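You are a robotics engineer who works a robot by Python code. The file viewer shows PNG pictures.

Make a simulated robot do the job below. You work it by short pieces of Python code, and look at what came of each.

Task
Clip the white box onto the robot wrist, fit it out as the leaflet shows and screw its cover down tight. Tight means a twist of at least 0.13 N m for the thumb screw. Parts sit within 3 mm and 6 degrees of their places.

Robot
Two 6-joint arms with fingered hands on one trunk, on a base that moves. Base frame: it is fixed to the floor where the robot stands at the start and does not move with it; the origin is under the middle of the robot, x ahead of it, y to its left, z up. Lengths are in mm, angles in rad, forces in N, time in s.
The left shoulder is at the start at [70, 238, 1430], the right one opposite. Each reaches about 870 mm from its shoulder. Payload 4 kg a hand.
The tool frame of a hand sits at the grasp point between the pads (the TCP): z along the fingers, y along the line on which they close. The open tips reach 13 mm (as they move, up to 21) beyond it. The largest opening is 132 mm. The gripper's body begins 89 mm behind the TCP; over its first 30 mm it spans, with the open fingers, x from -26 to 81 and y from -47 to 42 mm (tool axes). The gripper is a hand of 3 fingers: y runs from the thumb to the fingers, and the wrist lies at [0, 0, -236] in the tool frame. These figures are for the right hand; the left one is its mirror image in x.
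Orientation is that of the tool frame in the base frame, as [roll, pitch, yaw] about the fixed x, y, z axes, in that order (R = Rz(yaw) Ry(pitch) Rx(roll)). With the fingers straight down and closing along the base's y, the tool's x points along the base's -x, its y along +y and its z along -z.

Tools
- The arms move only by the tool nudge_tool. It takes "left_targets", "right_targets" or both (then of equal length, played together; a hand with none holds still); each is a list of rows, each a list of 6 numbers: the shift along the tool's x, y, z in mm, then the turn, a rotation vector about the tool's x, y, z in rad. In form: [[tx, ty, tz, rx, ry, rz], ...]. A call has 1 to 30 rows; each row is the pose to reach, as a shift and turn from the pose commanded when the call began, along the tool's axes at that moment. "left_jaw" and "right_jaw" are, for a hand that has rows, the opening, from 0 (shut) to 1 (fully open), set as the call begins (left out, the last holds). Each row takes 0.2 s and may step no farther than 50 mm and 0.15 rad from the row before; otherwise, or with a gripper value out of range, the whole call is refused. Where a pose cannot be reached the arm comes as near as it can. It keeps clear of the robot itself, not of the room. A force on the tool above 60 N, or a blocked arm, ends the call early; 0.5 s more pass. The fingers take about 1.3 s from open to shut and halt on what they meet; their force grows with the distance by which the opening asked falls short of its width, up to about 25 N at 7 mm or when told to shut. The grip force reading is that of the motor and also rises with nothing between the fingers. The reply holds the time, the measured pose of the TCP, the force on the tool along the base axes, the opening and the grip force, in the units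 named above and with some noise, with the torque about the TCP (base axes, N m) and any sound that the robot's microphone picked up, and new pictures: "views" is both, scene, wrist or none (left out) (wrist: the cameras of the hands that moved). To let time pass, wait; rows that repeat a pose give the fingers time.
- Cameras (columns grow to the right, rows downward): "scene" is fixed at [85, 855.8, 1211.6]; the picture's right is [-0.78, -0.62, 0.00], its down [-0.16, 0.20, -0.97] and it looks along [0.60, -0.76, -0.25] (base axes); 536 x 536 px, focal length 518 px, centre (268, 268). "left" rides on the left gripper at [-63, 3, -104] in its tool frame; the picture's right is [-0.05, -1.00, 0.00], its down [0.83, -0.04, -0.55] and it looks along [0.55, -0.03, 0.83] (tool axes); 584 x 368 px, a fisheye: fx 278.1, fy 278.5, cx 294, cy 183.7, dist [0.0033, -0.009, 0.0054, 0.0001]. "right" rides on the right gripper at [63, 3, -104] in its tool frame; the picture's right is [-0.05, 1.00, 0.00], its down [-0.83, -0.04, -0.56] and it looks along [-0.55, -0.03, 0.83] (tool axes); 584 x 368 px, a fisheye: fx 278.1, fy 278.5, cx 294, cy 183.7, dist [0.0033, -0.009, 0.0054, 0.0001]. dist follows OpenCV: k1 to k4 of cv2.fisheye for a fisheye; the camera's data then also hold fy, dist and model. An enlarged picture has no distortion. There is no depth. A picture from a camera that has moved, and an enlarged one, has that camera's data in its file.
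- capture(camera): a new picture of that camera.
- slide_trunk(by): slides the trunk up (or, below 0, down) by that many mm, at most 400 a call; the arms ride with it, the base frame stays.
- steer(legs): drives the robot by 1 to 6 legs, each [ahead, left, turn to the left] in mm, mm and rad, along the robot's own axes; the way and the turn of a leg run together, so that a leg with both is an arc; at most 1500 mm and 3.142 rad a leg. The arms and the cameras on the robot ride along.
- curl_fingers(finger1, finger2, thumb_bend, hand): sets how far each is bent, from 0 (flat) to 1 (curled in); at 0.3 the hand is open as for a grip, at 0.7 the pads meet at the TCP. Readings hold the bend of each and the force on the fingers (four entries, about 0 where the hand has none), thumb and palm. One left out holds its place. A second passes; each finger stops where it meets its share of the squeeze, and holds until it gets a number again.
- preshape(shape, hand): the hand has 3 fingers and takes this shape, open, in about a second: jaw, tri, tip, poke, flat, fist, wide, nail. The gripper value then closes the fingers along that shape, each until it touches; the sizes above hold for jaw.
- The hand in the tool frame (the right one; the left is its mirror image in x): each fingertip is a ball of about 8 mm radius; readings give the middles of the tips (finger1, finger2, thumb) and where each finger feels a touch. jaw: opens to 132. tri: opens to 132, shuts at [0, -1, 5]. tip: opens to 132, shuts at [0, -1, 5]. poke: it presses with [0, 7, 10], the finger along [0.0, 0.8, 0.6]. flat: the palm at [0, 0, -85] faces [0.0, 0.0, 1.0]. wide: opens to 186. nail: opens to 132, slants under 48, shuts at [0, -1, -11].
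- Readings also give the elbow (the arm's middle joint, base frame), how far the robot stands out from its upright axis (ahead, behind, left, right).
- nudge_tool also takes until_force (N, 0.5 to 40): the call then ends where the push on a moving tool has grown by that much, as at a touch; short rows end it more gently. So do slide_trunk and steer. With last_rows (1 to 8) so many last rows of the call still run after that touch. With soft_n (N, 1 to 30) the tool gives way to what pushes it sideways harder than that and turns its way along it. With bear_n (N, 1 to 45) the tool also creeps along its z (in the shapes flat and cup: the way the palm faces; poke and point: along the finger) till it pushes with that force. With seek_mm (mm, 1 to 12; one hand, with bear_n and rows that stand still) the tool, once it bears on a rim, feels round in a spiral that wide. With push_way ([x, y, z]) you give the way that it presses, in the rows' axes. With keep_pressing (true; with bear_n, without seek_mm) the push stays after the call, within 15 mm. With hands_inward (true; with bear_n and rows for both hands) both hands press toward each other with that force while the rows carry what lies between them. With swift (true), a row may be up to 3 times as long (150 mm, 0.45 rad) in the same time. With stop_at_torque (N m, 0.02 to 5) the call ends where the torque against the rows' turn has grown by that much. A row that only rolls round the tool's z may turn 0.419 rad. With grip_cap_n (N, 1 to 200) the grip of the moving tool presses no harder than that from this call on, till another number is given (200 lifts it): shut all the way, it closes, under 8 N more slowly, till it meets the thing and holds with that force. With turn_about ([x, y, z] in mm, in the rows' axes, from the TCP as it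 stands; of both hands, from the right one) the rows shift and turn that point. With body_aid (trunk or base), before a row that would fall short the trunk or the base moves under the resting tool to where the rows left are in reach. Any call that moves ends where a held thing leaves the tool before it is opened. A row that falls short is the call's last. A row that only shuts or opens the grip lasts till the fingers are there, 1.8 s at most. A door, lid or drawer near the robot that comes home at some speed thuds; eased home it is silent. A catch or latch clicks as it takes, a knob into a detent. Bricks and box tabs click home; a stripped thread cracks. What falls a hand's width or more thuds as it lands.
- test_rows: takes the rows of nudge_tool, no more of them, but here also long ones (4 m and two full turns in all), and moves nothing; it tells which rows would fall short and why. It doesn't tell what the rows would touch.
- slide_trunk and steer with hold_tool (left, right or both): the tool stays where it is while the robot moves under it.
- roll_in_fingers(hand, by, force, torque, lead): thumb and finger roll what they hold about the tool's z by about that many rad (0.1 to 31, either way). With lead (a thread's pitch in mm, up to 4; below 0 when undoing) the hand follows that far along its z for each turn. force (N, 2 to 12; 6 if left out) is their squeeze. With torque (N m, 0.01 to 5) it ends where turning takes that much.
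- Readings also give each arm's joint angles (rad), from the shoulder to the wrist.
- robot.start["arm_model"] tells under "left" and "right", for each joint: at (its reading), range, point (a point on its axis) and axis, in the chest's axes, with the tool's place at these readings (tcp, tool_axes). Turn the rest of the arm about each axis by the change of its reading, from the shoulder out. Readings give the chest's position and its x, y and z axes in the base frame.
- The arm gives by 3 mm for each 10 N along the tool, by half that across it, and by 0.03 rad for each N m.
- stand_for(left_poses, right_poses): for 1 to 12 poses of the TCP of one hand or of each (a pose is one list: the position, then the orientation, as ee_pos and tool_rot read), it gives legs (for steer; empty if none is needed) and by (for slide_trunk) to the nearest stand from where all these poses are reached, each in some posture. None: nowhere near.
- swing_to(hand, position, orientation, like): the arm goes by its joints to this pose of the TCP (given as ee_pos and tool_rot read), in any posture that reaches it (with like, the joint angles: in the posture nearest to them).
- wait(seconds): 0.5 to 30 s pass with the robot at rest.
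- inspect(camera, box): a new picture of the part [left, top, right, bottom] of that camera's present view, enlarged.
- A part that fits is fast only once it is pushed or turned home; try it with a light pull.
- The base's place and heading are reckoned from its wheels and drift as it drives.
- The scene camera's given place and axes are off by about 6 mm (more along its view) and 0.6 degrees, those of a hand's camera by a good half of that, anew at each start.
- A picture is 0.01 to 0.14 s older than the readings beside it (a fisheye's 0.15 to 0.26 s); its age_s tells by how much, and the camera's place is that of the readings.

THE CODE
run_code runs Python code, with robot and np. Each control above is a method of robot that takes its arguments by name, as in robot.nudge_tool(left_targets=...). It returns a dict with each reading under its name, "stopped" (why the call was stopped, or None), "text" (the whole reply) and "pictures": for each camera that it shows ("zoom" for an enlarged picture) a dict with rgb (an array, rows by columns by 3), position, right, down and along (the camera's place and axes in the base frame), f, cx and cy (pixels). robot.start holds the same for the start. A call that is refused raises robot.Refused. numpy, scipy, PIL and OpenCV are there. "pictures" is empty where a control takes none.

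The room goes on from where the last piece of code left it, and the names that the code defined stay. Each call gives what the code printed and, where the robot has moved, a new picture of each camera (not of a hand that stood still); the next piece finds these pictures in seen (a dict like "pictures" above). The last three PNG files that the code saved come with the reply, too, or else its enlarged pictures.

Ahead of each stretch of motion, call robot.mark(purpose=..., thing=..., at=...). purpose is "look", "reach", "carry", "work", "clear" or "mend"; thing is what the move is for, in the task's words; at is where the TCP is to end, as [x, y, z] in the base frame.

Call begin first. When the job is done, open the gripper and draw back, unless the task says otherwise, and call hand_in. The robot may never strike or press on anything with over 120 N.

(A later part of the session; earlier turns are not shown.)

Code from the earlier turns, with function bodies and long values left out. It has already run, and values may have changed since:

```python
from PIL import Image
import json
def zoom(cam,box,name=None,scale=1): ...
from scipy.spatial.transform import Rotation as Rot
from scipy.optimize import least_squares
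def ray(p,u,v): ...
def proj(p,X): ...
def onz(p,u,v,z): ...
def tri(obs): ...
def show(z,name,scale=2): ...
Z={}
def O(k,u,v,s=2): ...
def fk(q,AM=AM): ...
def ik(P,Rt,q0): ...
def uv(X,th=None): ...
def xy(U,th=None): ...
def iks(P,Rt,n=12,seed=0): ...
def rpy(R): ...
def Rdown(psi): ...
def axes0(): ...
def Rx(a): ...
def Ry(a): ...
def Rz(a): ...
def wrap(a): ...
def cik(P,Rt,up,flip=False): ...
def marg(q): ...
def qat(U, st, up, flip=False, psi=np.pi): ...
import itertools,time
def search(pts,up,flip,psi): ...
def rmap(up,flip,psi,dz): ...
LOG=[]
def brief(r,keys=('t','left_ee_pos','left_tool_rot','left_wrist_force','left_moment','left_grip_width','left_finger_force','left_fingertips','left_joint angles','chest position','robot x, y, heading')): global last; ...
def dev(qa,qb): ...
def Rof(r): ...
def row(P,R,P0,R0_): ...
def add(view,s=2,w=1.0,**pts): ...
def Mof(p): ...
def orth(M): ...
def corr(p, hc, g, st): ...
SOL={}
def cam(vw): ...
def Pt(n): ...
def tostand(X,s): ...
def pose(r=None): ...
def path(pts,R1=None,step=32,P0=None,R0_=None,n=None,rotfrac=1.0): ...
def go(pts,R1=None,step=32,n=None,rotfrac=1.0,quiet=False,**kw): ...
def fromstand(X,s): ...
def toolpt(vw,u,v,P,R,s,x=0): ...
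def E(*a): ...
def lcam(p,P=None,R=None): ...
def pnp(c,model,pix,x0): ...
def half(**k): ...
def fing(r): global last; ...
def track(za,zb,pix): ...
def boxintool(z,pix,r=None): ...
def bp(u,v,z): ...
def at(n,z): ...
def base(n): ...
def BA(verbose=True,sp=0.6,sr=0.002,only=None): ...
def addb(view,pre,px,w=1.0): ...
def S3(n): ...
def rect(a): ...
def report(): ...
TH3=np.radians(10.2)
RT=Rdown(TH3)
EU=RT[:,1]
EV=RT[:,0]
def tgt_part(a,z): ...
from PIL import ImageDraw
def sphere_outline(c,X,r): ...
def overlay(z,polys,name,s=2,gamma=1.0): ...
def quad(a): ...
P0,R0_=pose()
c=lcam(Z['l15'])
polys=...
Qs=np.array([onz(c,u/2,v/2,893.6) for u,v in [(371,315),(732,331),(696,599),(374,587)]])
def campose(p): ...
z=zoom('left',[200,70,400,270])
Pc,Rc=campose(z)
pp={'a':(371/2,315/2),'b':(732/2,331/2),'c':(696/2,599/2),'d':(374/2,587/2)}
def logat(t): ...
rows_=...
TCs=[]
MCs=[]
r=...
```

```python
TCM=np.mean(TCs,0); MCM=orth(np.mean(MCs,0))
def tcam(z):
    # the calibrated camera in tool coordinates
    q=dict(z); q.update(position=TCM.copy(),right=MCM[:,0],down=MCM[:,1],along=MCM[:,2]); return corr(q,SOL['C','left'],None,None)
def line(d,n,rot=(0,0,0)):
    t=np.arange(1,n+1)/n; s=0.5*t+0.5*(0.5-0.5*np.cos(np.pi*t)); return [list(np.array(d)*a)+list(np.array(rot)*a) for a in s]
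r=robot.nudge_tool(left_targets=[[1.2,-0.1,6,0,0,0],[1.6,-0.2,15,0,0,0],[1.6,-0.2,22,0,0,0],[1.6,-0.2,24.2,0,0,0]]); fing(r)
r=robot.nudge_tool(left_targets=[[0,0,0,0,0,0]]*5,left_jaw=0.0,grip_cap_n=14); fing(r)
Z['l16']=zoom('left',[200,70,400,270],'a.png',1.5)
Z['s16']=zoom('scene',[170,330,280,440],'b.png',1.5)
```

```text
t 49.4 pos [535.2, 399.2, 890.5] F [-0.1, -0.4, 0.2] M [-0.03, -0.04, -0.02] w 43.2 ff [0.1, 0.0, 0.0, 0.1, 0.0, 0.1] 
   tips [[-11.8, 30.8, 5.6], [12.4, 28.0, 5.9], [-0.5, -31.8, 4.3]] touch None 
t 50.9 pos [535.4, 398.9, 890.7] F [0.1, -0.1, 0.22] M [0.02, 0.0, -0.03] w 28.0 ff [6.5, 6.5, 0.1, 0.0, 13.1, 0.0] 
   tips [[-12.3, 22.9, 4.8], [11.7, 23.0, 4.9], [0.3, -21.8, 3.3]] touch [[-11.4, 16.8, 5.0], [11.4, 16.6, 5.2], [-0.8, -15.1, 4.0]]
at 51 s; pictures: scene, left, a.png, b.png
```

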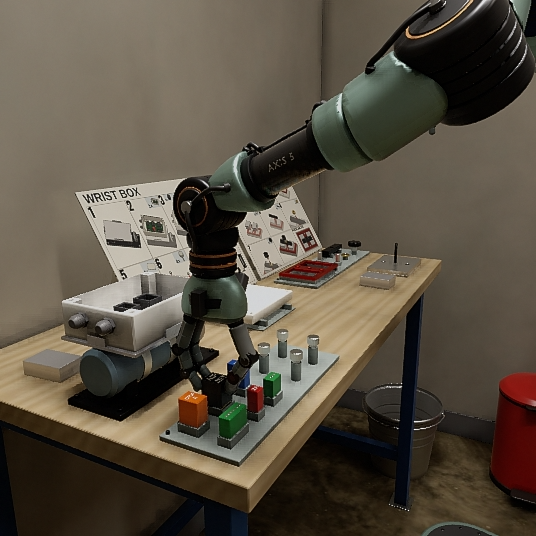

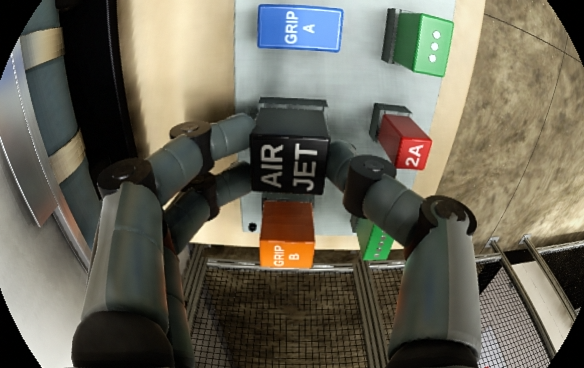

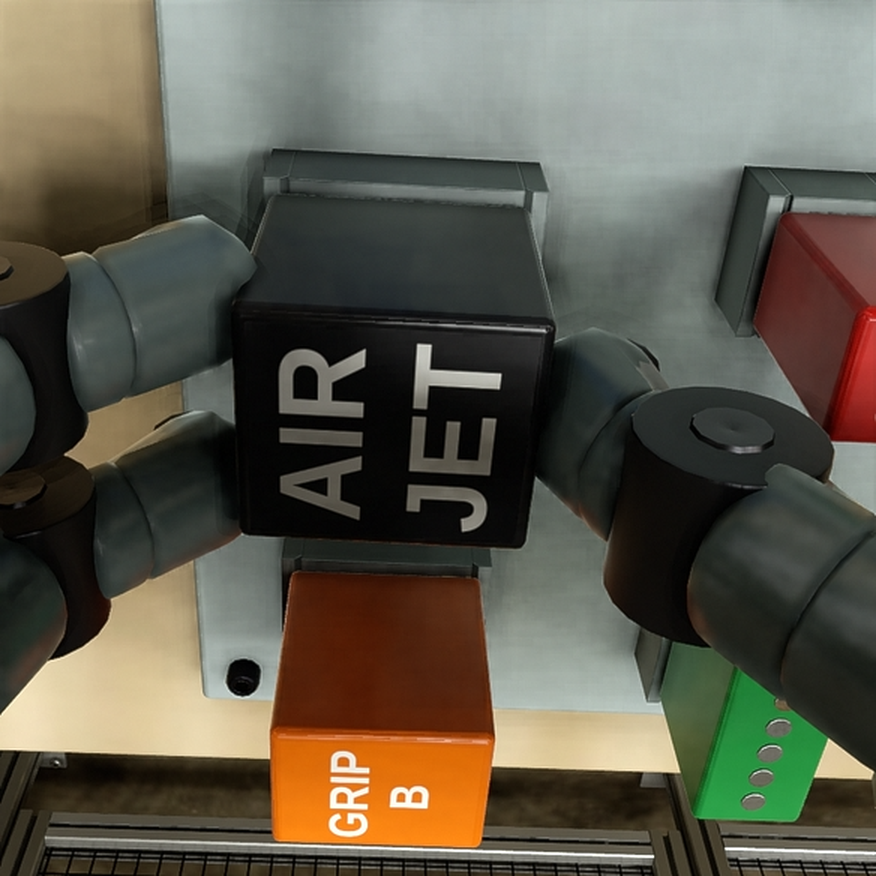

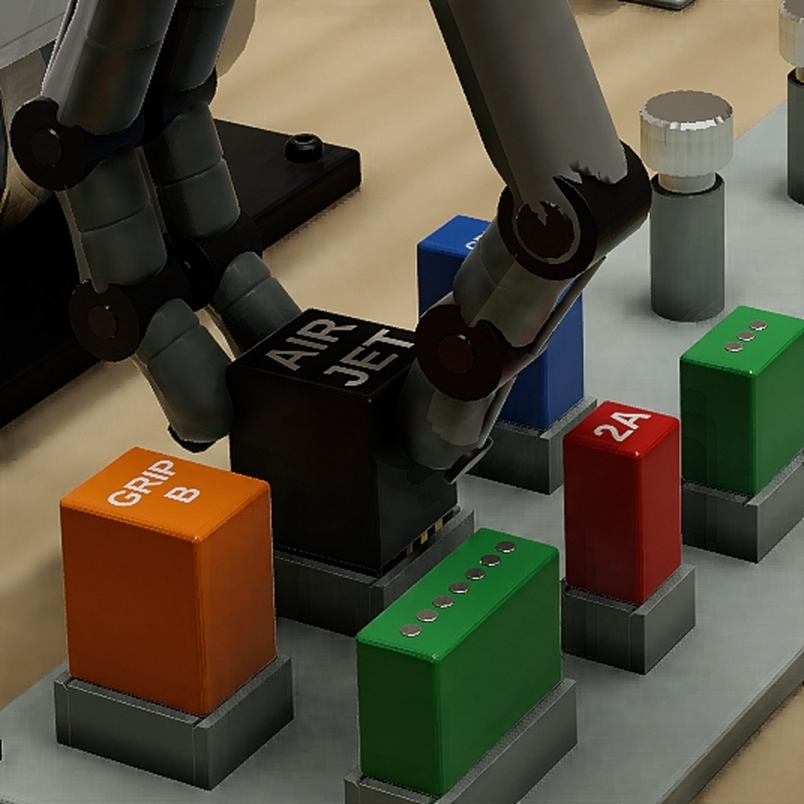

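```python
def sock(a): return rect('@'+a)[0]
k=sock('K'); robot.mark(purpose='carry',thing='black relay AIR JET',at=[float(k[0]),float(k[1]),994.0])
P0,R0_=pose()
hv=np.r_[(k-EU*0.8)[:2],1012]
via=[P0+[0,0,22],P0+[8,-2,70],np.r_[(P0+EU*55)[:2]+[0,-12],1015],np.r_[(P0+EU*105)[:2]+[0,-35],1042],np.r_[(hv-EU*22)[:2],1042],hv+[0,0,16],hv]
rows=path(via,RT,step=27); Pp=np.array([P0+R0_@np.array(r_[:3]) for r_ in rows]); print(np.c_[uv(Pp-rect('@h')[0],TH3)].round(0).T)
print(robot.test_rows(left_targets=rows)['text'][:80])
```

```text
[[-155. -155. -153. -148. -139. -121. -101.  -80.  -58.  -38.  -19.   -1.   17.   24.   24.]
 [  36.   36.   34.   33.   31.   27.   24.   15.    3.  -13.  -30.  -41.  -42.  -42.  -42.]
 [ -83.  -68.  -49.  -28.   -8.   13.   30.   46.   56.   56.   56.   56.   50.   39.   26.]]
every row is in reach
left fingertips at the last pose, as now bent (base frame)
at 51 s; pictures: scene
```

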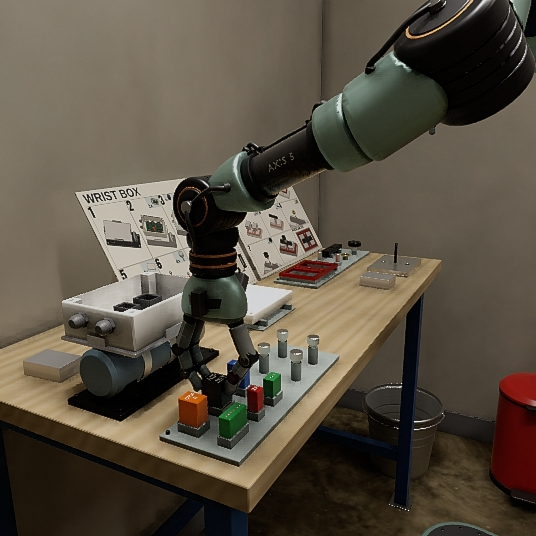

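```python
BC=rect('@h')[0]
def B3(u,v,z): return BC+EU*u+EV*v+np.array([0,0,z])
def inB(X): return uv(np.asarray(X)-BC,TH3)
def carry(hv,top=58,R1=None,step=27,lift=22,show_=False,**kw):
    P0,R0_=pose(); a=inB(P0); b=inB(hv); mix=lambda f:a[1]+(b[1]-a[1])*f
    via=[P0+[0,0,lift],B3(max(a[0]+8,-172),mix(0.12),a[2]+lift+42),B3(-128,mix(0.35),top-30),B3(-92,mix(0.6),top-2),B3(min(b[0]-18,(b[0]-92)/2+30),mix(0.97),top),B3(b[0],b[1],(b[2]+top)/2-2),hv]
    rows=path(via,RT if R1 is None else R1,step=step)
    t=robot.test_rows(left_targets=rows)['text']
    if show_ or not t.startswith('every'):
        print(np.array([inB(P0+R0_@np.array(r_[:3])) for r_ in rows]).round(0).T); print(t[:300]); return None
    r=robot.nudge_tool(left_targets=rows+[rows[-1]],**kw); fing(r); print(r['left_tool_rot']); return r
r=carry(hv)
Z['l17']=zoom('left',[215,70,375,230],'a.png',2)
Z['s17']=zoom('scene',[115,255,180,320],'b.png',2)
```

```text
t 54.4 pos [726.4, 354.8, 1010.2] F [-1.6, -0.9, 0.3] M [0.04, -0.02, -0.02] w 28.0 ff [6.4, 6.5, 0.0, 0.1, 13.0, 0.1] 
   tips [[-12.3, 22.9, 4.8], [11.7, 23.0, 4.9], [0.3, -21.8, 3.3]] touch [[-10.8, 16.8, 4.2], [12.2, 16.9, 5.5], [-0.3, -14.9, 3.8]] 
[-3.14, 0.001, 1.752]
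at 54 s; pictures: scene, left, a.png, b.png
```

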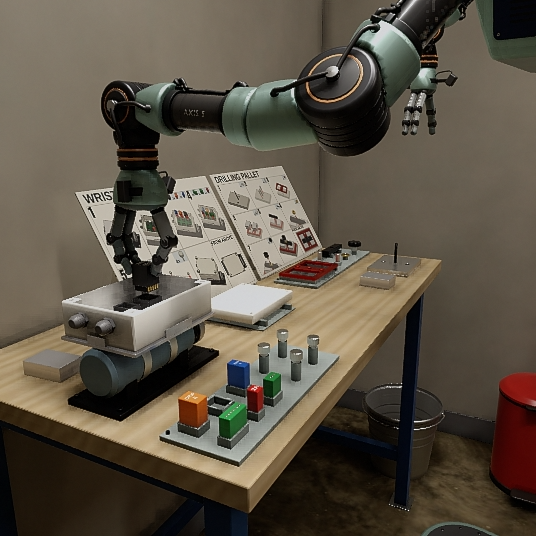

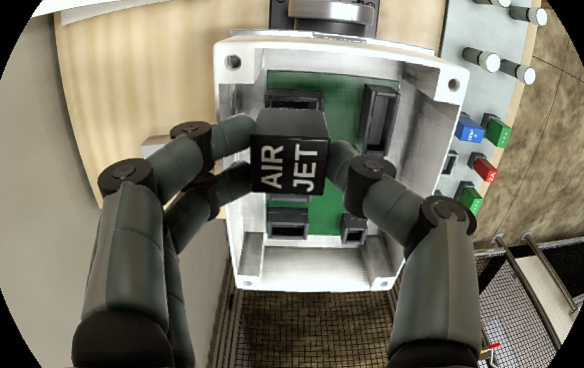

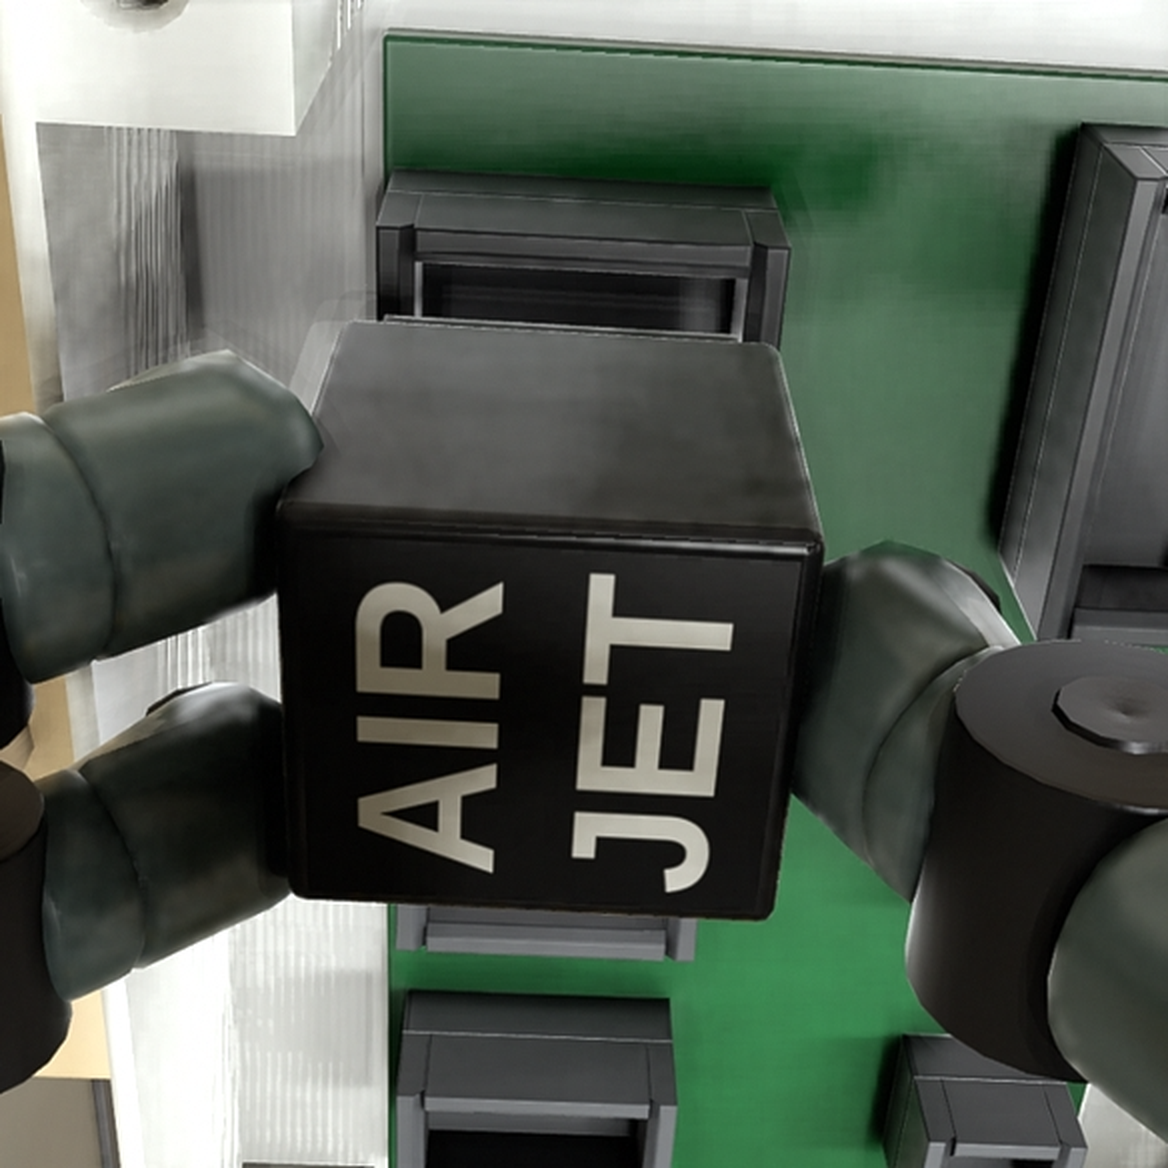

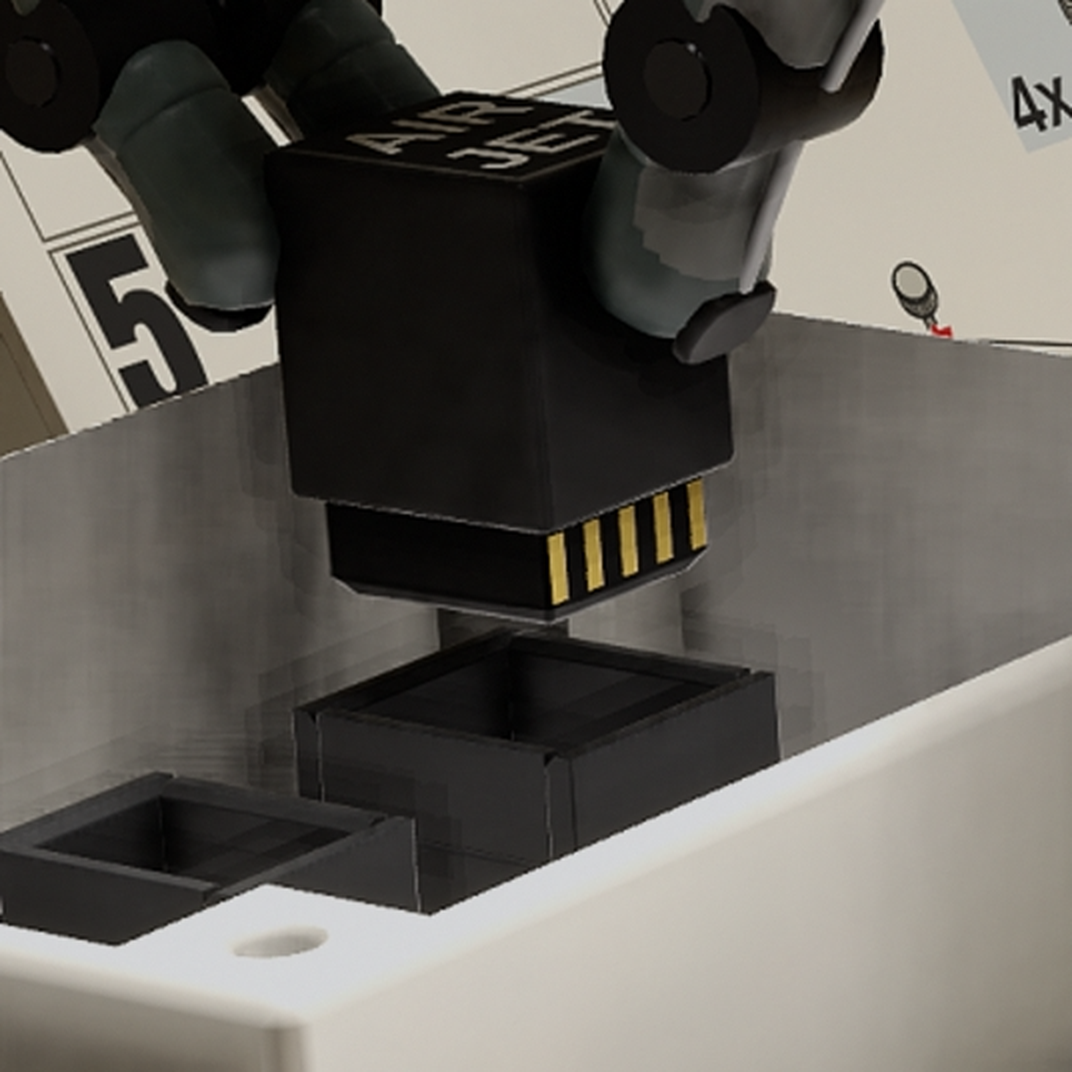

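```python
SG={'pp':(1,1),'pm':(1,-1),'mm':(-1,-1),'mp':(-1,1)}
BOXP={n:inB(S3('@'+n)) for n in [a+'_'+s for a in ('K','O','B','G7','G3','R','h') for s in SG]}
def cam_in_box(c):  # stand-3 camera -> box coordinates
    q=dict(c); Rb=Rz(-TH3); q.update(position=inB(c['position']),right=Rb@c['right'],down=Rb@c['down'],along=Rb@c['along']); return q
def scam(z):
    c=corr(z,SOL['C','scene'],None,None); Rs=Rz(-SOL['T',3][2]); q=dict(c)
    q.update(position=tostand(c['position'],3),right=Rs@c['right'],down=Rs@c['down'],along=Rs@c['along']); return cam_in_box(q)
def refine(c,px,model=None,sp=1.5,sr=0.003,pivot=None):
    model=BOXP if model is None else model
    M=np.array([model[n] for n in px]); U=np.array(list(px.values()),float)
    def mk(x):
        q=dict(c); R=Rot.from_rotvec(x[3:]).as_matrix(); q.update(position=c['position']+x[:3],right=R@c['right'],down=R@c['down'],along=R@c['along']); return q
    s=least_squares(lambda x:np.r_[(proj(mk(x),M)-U).ravel()/0.8,x[:3]/sp,x[3:]/sr],np.zeros(6),x_scale=[1,1,1,.003,.003,.003],loss='soft_l1',f_scale=2)
    print('  cam shift',s.x[:3],s.x[3:]*1000,'rms',np.sqrt(np.mean(s.fun[:-6]**2)).round(2)); return mk(s.x)
def partmodel(a,b,H,F=8,ins=2.0):
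    m={}
    for s,(i,j) in SG.items():
        m['t'+s]=np.array([i*(a/2-.25),j*(b/2-.25),0]); m['b'+s]=np.array([i*(a/2-.25),j*(b/2-.25),-H]); m['f'+s]=np.array([i*(a/2-ins),j*(b/2-ins),-H-F])
    return m
def fitpart(a,b,H,views,x0,free=False,F=8):
    def f(x):
        m=partmodel(a,b,x[6],x[7],x[8]); R=Rot.from_rotvec(x[3:6]).as_matrix()
        return np.concatenate([(proj(c,np.array([m[n] for n in px])@R.T+x[:3])-np.array(list(px.values()))).ravel()*w for c,px,w in views]+[[(x[6]-H)/(5 if free else .2),(x[7]-F)/(3 if free else .2),(x[8]-2)/(1 if free else .1)],x[3:6]/0.1])
    s=least_squares(f,np.r_[x0,0,0,0,H,F,2],loss='soft_l1',f_scale=2); x=s.x; R=Rot.from_rotvec(x[3:6]).as_matrix()
    foot=x[:3]+R@[0,0,-x[6]-x[7]-2]
    print('  top',x[:3],'rot deg',np.degrees(x[3:6]),'H,F,inset',x[6:],'foot',foot,'rms',np.sqrt(np.mean(s.fun**2)).round(2)); return x[:3],x[3:6],foot
c1=refine(cam_in_box(lcam(Z['l17'])),half(K_pm=(377,225),K_mm=(790,249),O_mp=(693,962),O_pp=(398,950),B_pm=(397,1094),B_mm=(677,1106),R_pm=(926,1141),R_mm=(1086,1149),G7_pm=(1136,178)))
c2=refine(scam(Z['s17']),half(K_pp=(296,709),K_pm=(509,629),K_mm=(774,675),K_mp=(572,756),h_mp=(281,943),O_pm=(166,772),O_mm=(414,819)),sp=0.7,sr=0.0005)
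pa=half(tpm=(276,504),tmm=(824,532),tmp=(773,921),tpp=(291,897),bpm=(345,321),bmm=(779,346),fpm=(385,316),fmm=(741,337))
pb=half(tpp=(266,154),tpm=(461,91),tmp=(521,183),bpp=(293,493),bmp=(551,532),bmm=(735,461),fpp=(331,577),fmp=(551,610),fmm=(707,552))
x0=inB(pose()[0])+[0,0,3]
top,rv,foot=fitpart(32,28,36,[(c1,pa,1),(c2,pb,.6)],x0,True); print('socket',inB(sock('K')),'tcp',inB(pose()[0]))
_=fitpart(32,28,36,[(c1,pa,1)],x0,True)
```

```text
cam shift [-0.28 -0.07  0.82] [ 0.04 -1.03  1.66] rms 0.81
  cam shift [-0.2   0.23  0.16] [0.18 0.12 0.21] rms 2.13
  top [ 27.31 -42.52  28.57] rot deg [0.76 1.11 0.21] H,F,inset [33.55  8.52  2.41] foot [ 26.46 -41.94 -15.48] rms 0.8
socket [ 25.02 -41.83 -26.24] tcp [ 25.21 -41.46  24.  ]
  top [ 27.35 -42.64  28.83] rot deg [0.82 1.06 0.13] H,F,inset [33.44  8.12  2.31] foot [ 26.55 -42.01 -14.71] rms 0.24
at 54 s; pictures: none, as the robot has not moved
```

```python
def align_rows(top,rv,goal_xy,zs):
    P0,R0_=pose(); Pb=inB(P0); Rb=Rz(-TH3)@R0_; Rp=Rot.from_rotvec(rv).as_matrix(); rows=[]
    for z in zs:
        Rn=Rp.T@Rb; Pn=np.array([goal_xy[0],goal_xy[1],z])+Rp.T@(Pb-top)
        rows.append(row(Pn,Rn,Pb,Rb))
    return rows
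ks=inB(sock('K'))
rows=align_rows(top,rv,ks,[26,22,18.5,15,12,9,6.5,4]); print(np.array(rows))
robot.mark(purpose='work',thing='black relay AIR JET',at=[float(a) for a in B3(ks[0]-1,ks[1],3)])
r=robot.nudge_tool(left_targets=rows,until_force=14); brief(r); print(inB(pose()[0]))
Z['l18']=zoom('left',[215,70,375,230],'a.png',1.5)
Z['s18']=zoom('scene',[115,255,180,320],'b.png',1.5)
```

```text
[[ 0.64 -2.19  2.63 -0.02 -0.01  0.  ]
 [ 0.65 -2.18  6.63 -0.02 -0.01  0.  ]
 [ 0.65 -2.18 10.13 -0.02 -0.01  0.  ]
 [ 0.65 -2.17 13.63 -0.02 -0.01  0.  ]
 [ 0.66 -2.17 16.63 -0.02 -0.01  0.  ]
 [ 0.66 -2.16 19.63 -0.02 -0.01  0.  ]
 [ 0.66 -2.16 22.13 -0.02 -0.01  0.  ]
 [ 0.67 -2.16 24.63 -0.02 -0.01  0.  ]]
stopped: None
t: 56.3
left_ee_pos: [724.2, 354.7, 991.9]
left_tool_rot: [3.116, 0.01, 1.746]
left_wrist_force: [-0.9, 0.3, 9.6]
left_moment: [0.0, 0.01, 0.03]
left_grip_width: 28.5
left_finger_force: 13.9
left_finger forces: [7.6, 7.6, 0.0, 0.0, 15.6, 0.1]
left_fingertips: [[-11.8, 21.1, 4.2], [11.7, 22.9, 4.1], [0.3, -21.8, 3.3]]
left_touch: [[-10.8, 17.2, 5.5], [12.2, 17.2, 5.1], [0.5, -15.1, 4.7]]
left_joint angles: [0.276, 0.616, 0.0, 1.29, 0.602, -1.59, 0.026]
left joints allow a turn about the tool's z of: [2.967, -2.967]
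robot x, y, heading: [231.6, -126.7, -0.011]
chest position: [232.4, -127.7, 1484.5]
[ 23.03 -41.17   5.7 ]
at 56 s; pictures: scene, left, a.png, b.png
```

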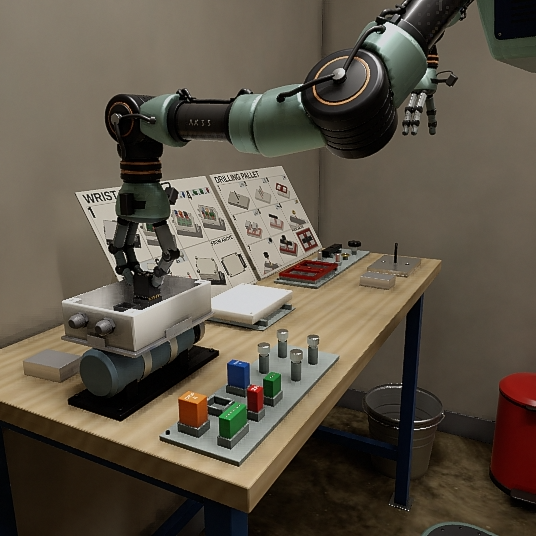

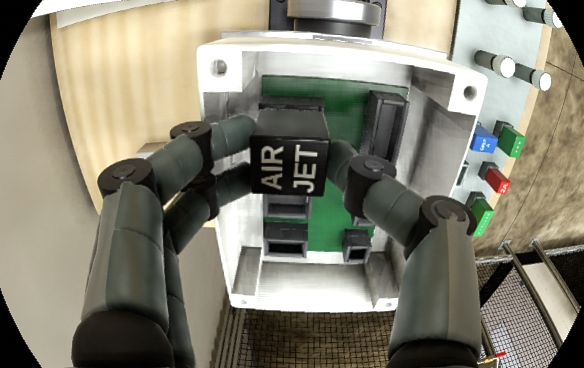

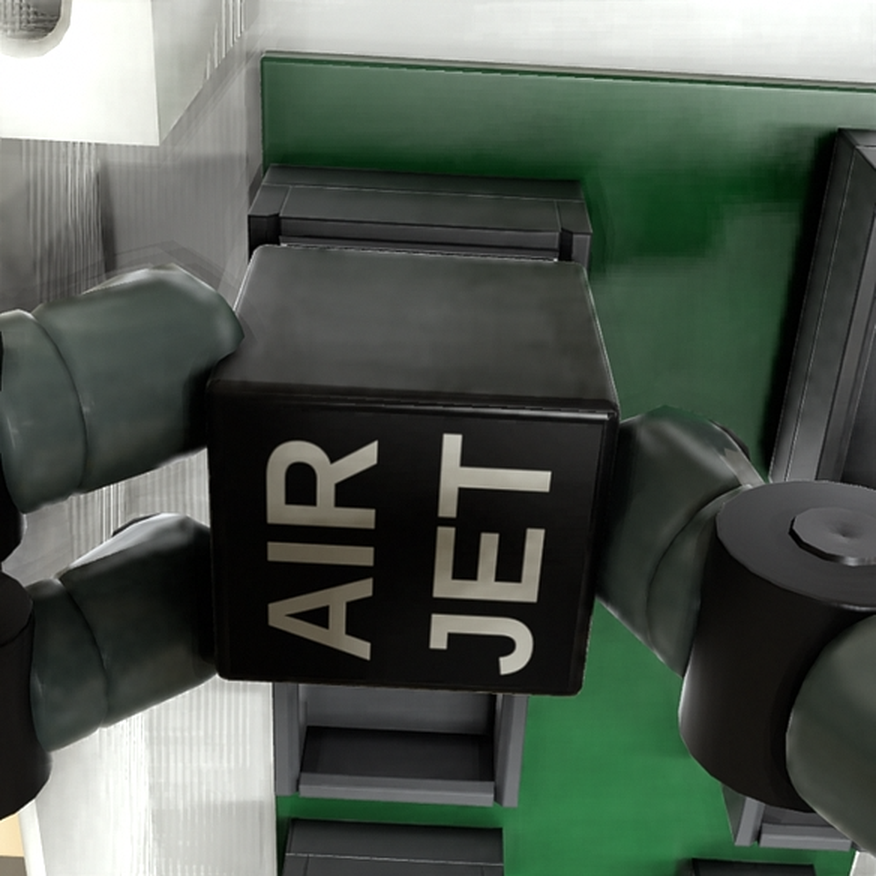

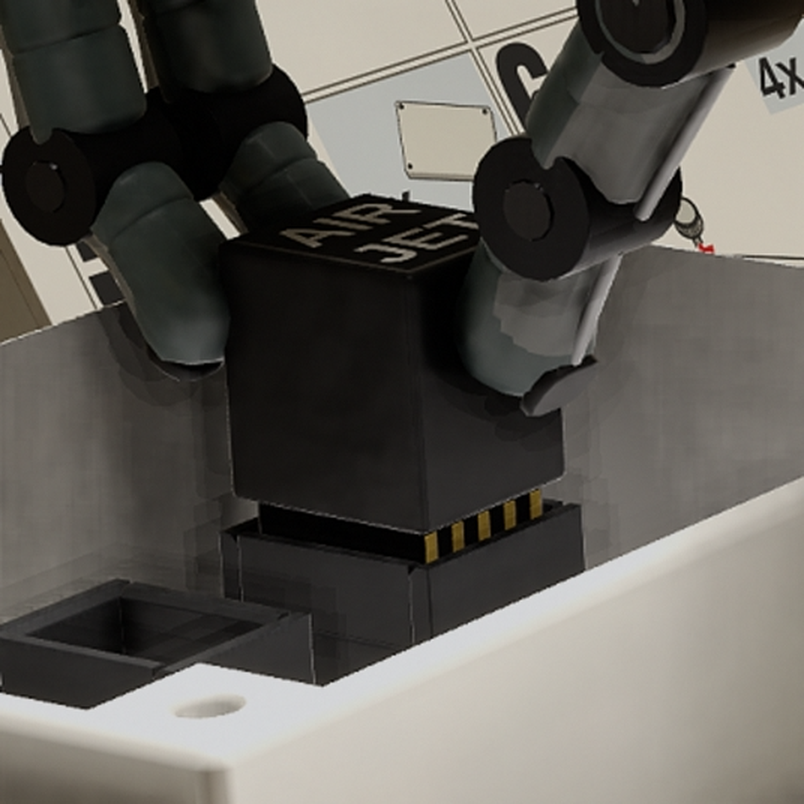

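```python
r=robot.nudge_tool(left_targets=[[0,0,z,0,0,0] for z in (1.5,3,4.5,6,7.5,9)],until_force=14,grip_cap_n=20); brief(r); print(inB(pose()[0]))
Z['l18']=zoom('left',[215,70,375,230],'a.png',1.5)
Z['s18']=zoom('scene',[115,255,180,320],'b.png',1.5)
```

```text
stopped: None
t: 57.6
left_ee_pos: [725.4, 355.6, 987.3]
left_tool_rot: [3.114, 0.009, 1.746]
left_wrist_force: [-2.2, 0.1, 18.0]
left_moment: [-0.03, 0.04, 0.02]
left_grip_width: 28.8
left_finger_force: 19.9
left_finger forces: [10.9, 10.0, 0.1, 0.0, 22.9, 0.0]
left_fingertips: [[-12.0, 22.2, 3.6], [11.9, 21.8, 4.3], [-0.1, -20.6, 3.2]]
left_touch: [[-10.8, 16.1, 4.2], [12.3, 16.7, 4.1], [-0.3, -14.9, 3.9]]
left_joint angles: [0.284, 0.607, 0.0, 1.267, 0.59, -1.576, 0.016]
left joints allow a turn about the tool's z of: [2.967, -2.967]
robot x, y, heading: [231.6, -126.7, -0.011]
chest position: [231.3, -128.6, 1483.4]
heard: snap
[ 24.37 -40.5    1.1 ]
at 58 s; pictures: scene, left, a.png, b.png
```

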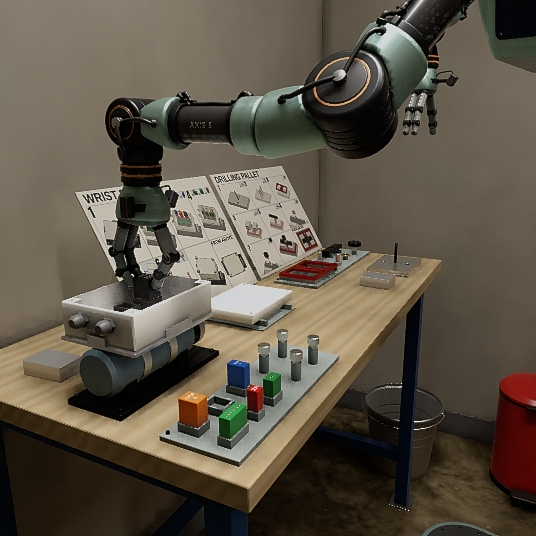

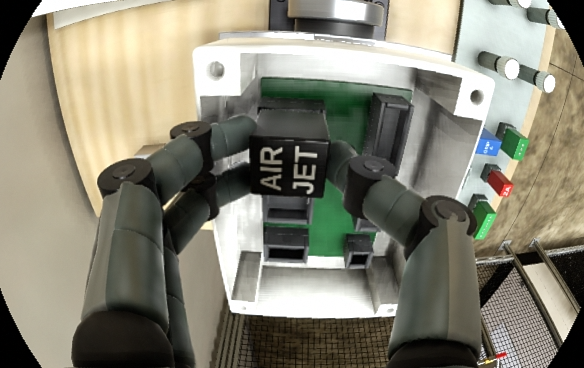

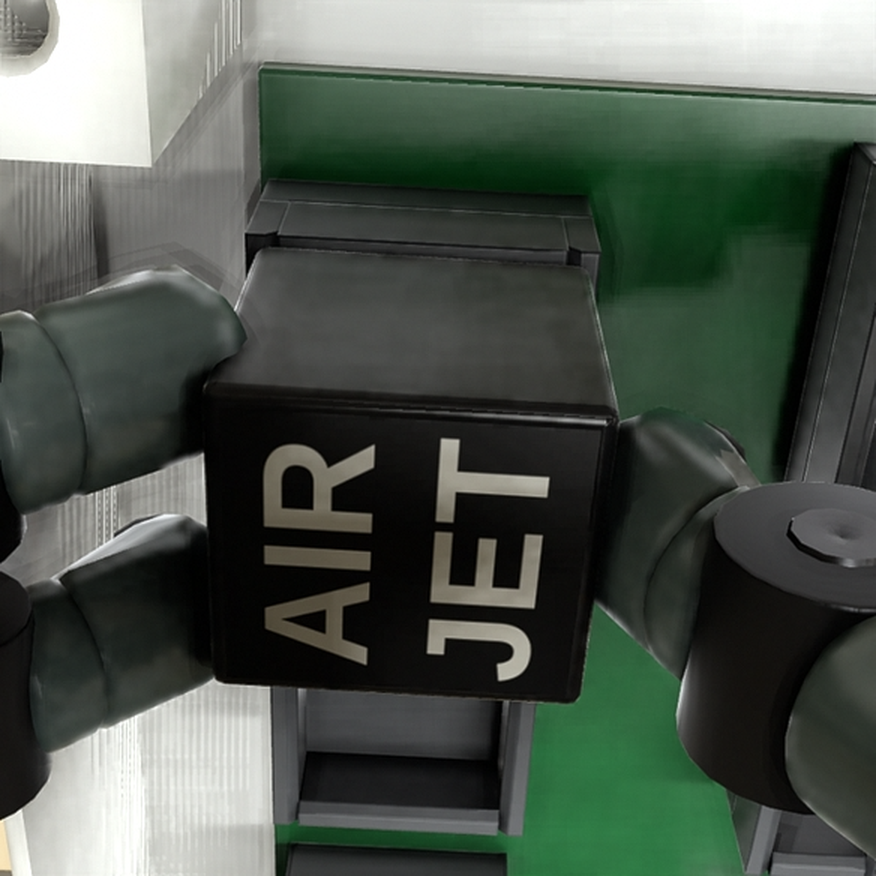

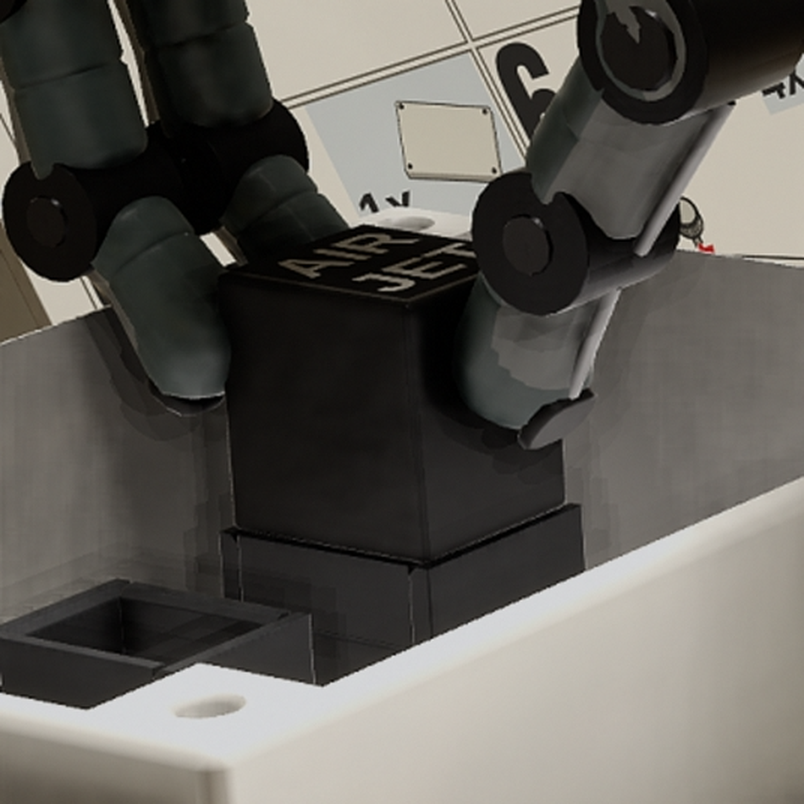

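```python
def release(thing,width,unload,up=26,du=0):
    P0,R0_=pose(); robot.mark(purpose='clear',thing=thing,at=[float(a) for a in P0+[0,0,up]])
    if unload>0:
        r=robot.nudge_tool(left_targets=[[0,0,-unload*.6,0,0,0],[0,0,-unload,0,0,0]]); fing(r)
    P0,R0_=pose(); rows=[[0,0,0,0,0,0]]+path([P0+[0,0,up*.5],P0+EU*du+[0,0,up]],RT,n=3)
    r=robot.nudge_tool(left_targets=rows,left_jaw=width/132); fing(r)
def reach(g,jaw,R1=None,step=30,top=40,**kw):
    P0,R0_=pose(); a=inB(P0); b=inB(g); mix=lambda f:a[1]+(b[1]-a[1])*f
    via=[B3(min(a[0]-30,(a[0]-85)/2),mix(0.15),max(top,a[2]+2)),B3(-100,mix(0.55),top-5),B3(max(b[0]+10,-165),mix(0.93),b[2]+62),g+[0,0,26],g]
    rows=path(via,RT if R1 is None else R1,step=step)
    t=robot.test_rows(left_targets=rows)['text']
    if not t.startswith('every'):
        print(np.array([inB(P0+R0_@np.array(r_[:3])) for r_ in rows]).round(0).T); print(t[:300]); return None
    r=robot.nudge_tool(left_targets=rows+[rows[-1]],left_jaw=jaw/132,**kw); fing(r); print(r['left_tool_rot']); return r
release('black relay AIR JET',35,9.5,up=30,du=-3)
g=rect('or')[0]-EU*0.3; g[2]=892.0
robot.mark(purpose='reach',thing='orange relay GRIP B',at=[float(a) for a in g])
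r=reach(g,41)
Z['l19']=zoom('left',[215,70,375,230],'a.png',1.5)
Z['s19']=zoom('scene',[160,350,260,450],'b.png',1.5)
```

```text
t 58.2 pos [724.1, 355.2, 988.6] F [-0.9, -1.1, 4.5] M [-0.02, 0.04, -0.01] w 28.8 ff [10.0, 9.4, 0.0, 0.1, 20.8, 0.0] 
   tips [[-12.0, 22.2, 3.6], [11.9, 21.8, 4.3], [0.3, -20.7, 4.2]] touch [[-10.8, 17.0, 4.2], [11.6, 17.1, 4.3], [0.3, -14.8, 3.8]] 
t 60.3 pos [720.4, 354.2, 1018.9] F [0.2, -0.4, -0.1] M [0.03, -0.01, 0.0] w 35.3 ff [0.0, 0.1, 0.0, 0.1, 0.0, 0.0] 
   tips [[-11.9, 25.0, 5.0], [11.6, 24.9, 4.3], [0.0, -25.7, 4.1]] touch None 
t 63.4 pos [525.5, 452.5, 887.9] F [1.5, 0.6, -0.3] M [-0.02, -0.02, 0.03] w 41.3 ff [0.1, 0.0, 0.1, 0.0, 0.0, 0.0] 
   tips [[-11.7, 27.8, 5.0], [12.0, 28.1, 6.3], [-0.1, -29.9, 3.6]] touch None 
[-3.138, -0.001, 1.748]
at 63 s; pictures: scene, left, a.png, b.png
```

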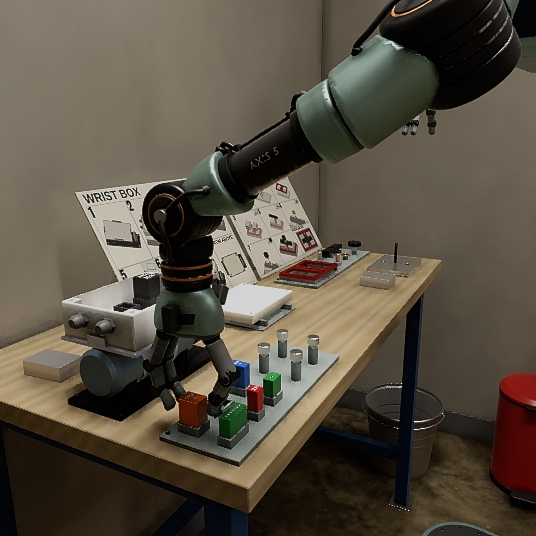

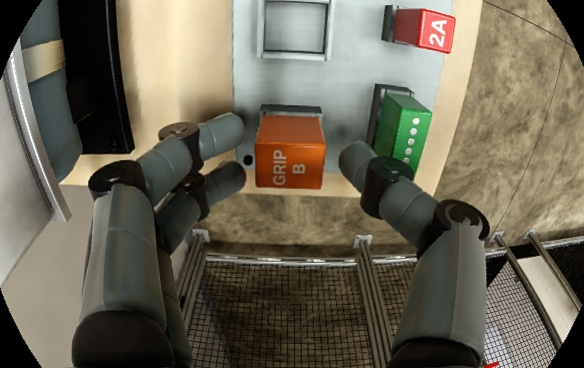

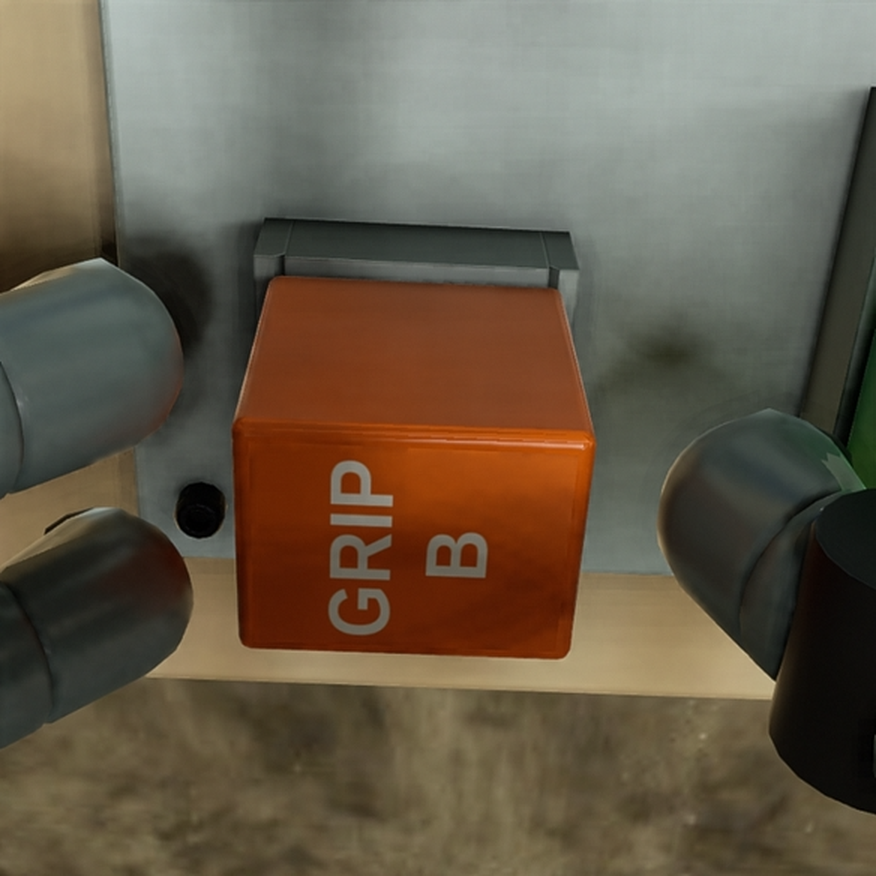

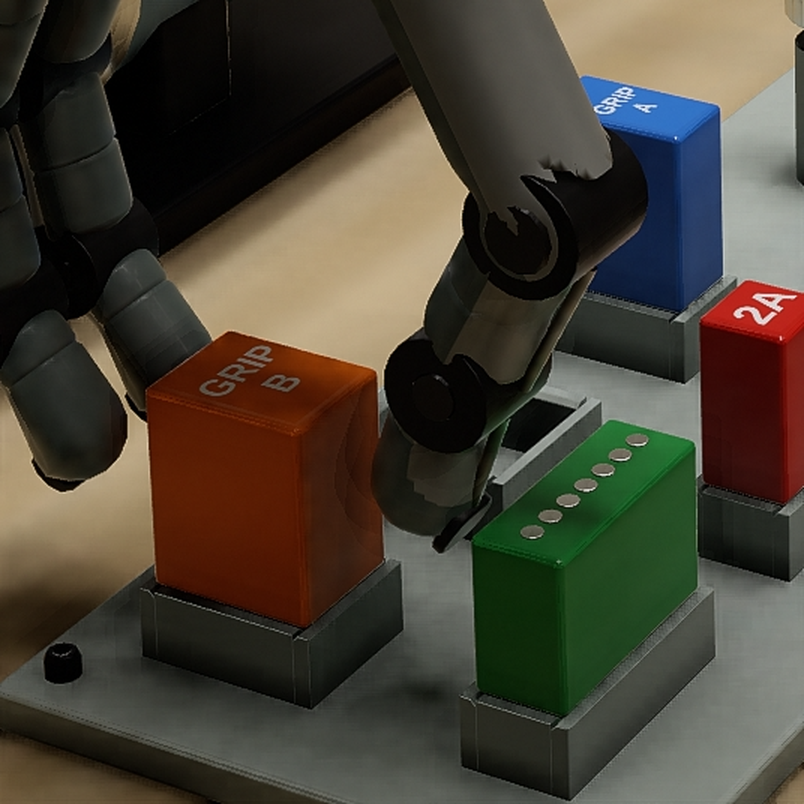

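```python
import re
def cmdpos(n=5):
    _,R=pose(); tips=np.array(last['left_fingertips']); out=[]
    for i in range(n):
        d=np.array([(i*0.37)%1,(i*0.61)%1,(i+.5)/n])-0.5
        t=robot.test_rows(left_targets=[list(d)+[0,0,0]])['text']
        T=np.array(json.loads(re.search(r'\(base frame\): (\[\[.*?\]\])',t).group(1)))
        out.append((T-(tips+d)@R.T).mean(0))
    return np.mean(out,0)
t0=time.time(); print(cmdpos(),last['left_ee_pos'],time.time()-t0)
def s15(**k): return {n:(u/1.5,v/1.5) for n,(u,v) in k.items()}
def intool(z,a,b,H,px):
    c=tcam(z); q=dict(c); Rb=Rdown(0)  # tool -> a frame with x=u, y=v, z up
    q.update(position=Rb@c['position'],right=Rb@c['right'],down=Rb@c['down'],along=Rb@c['along'])
    top,rv,foot=fitpart(a,b,H,[(q,px,1)],np.array([0,0,3.]),True); return top,rv
top,rv=intool(Z['l19'],29,22,34,s15(tpm=(233,418),tmm=(597,431),tmp=(568,659),tpp=(240,648),bpm=(272,276),bmm=(560,289)))
```

```text
[526.62 453.11 891.33] [525.5, 452.5, 887.9] 1.8210008144378662
  top [ 1.43 -0.94  2.82] rot deg [ 1.42 -0.23  0.15] H,F,inset [33.99  8.    2.  ] foot [  1.61   0.15 -41.16] rms 0.3
at 63 s; pictures: scene
```

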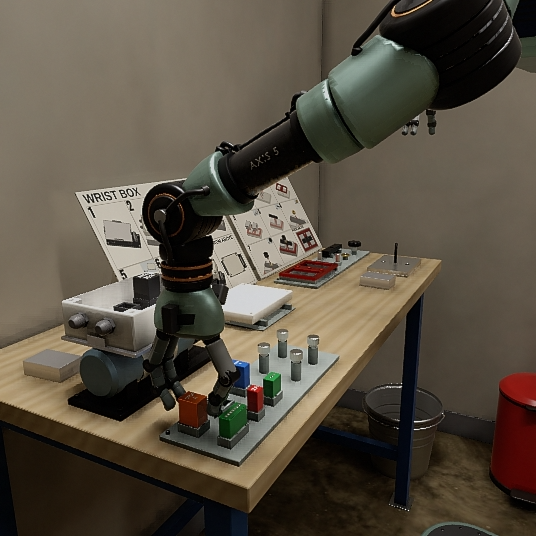

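```python
r=robot.nudge_tool(left_targets=[[-0.6,1.2,-1.3,0,0,0]]*5,left_jaw=0.0,grip_cap_n=18); fing(r)
Z['l20']=zoom('left',[215,70,375,230],'a.png',1.5)
```

```text
t 64.7 pos [527.4, 453.1, 891.6] F [-0.06, -0.04, 0.31] M [-0.01, 0.01, 0.01] w 26.3 ff [7.6, 7.5, 0.1, 0.1, 15.2, 0.1] 
   tips [[-12.4, 20.6, 4.8], [12.1, 20.5, 4.9], [0.4, -20.0, 3.0]] touch [[-10.9, 14.6, 5.4], [11.1, 15.2, 5.1], [0.0, -13.8, 2.9]]
at 65 s; pictures: scene, left, a.png
```

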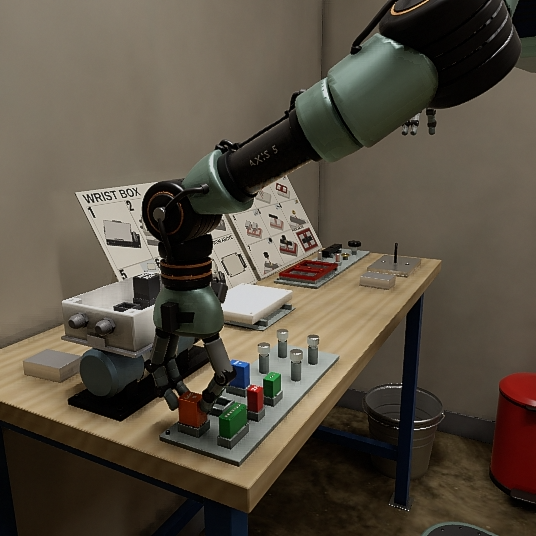

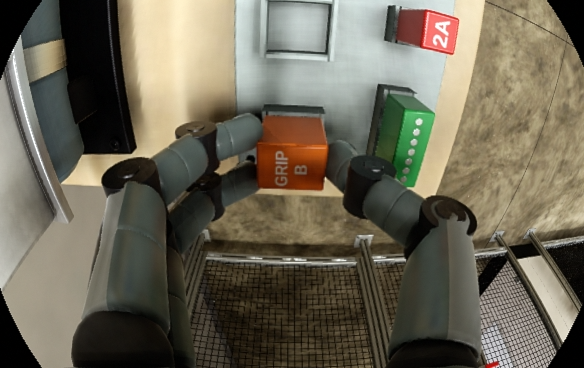

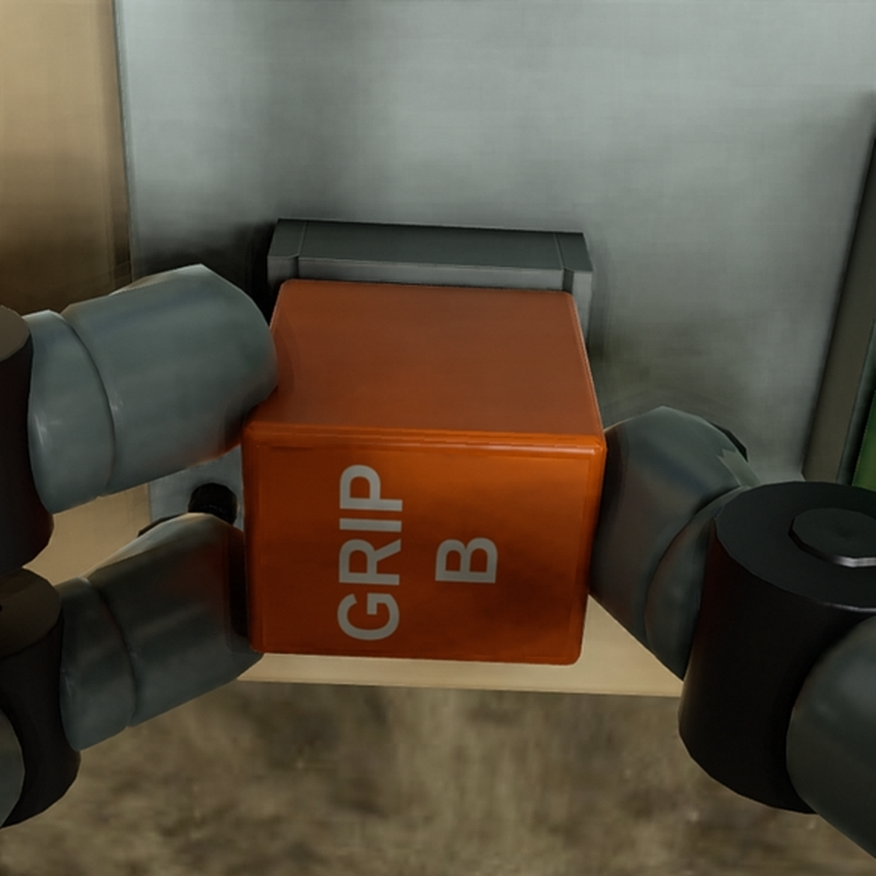

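```python
_path=path
def path(pts,R1=None,step=32,P0=None,R0_=None,n=None,rotfrac=1.0):
    if P0 is None: P0=cmdpos(); R0_=pose()[1]
    return _path(pts,R1,step,P0,R0_,n,rotfrac)
k=inB(sock('O')); hv=B3(k[0]-0.8,k[1],23)
robot.mark(purpose='carry',thing='orange relay GRIP B',at=[float(a) for a in B3(k[0]-0.8,k[1],4)])
r=carry(hv,top=60)
Z['l21']=zoom('left',[215,50,395,230],'a.png',2)
Z['s21']=zoom('scene',[100,262,165,327],'b.png',1.5)
```

```text
[[-153. -153. -150. -145. -141. -135. -125. -107.  -86.  -62.  -38.  -16.    3.   20.   24.   24.]
 [  91.   91.   87.   81.   75.   67.   59.   47.   37.   27.   17.   11.    7.    6.    5.    5.]
 [ -83.  -68.  -51.  -32.  -10.   14.   34.   51.   58.   59.   59.   59.   58.   47.   35.   22.]]
left hand would fall short: row 6, 7, 8 (row 6: the arm can't take that pose from this posture; short by 5.0 mm and 0.0 rad; another posture of the arm reaches the last pose; with body_aid the robot looks for a place from which the rows are in reach)
left fingertips at the last pose, as now bent (ba
at 65 s; pictures: scene, a.png, b.png
```

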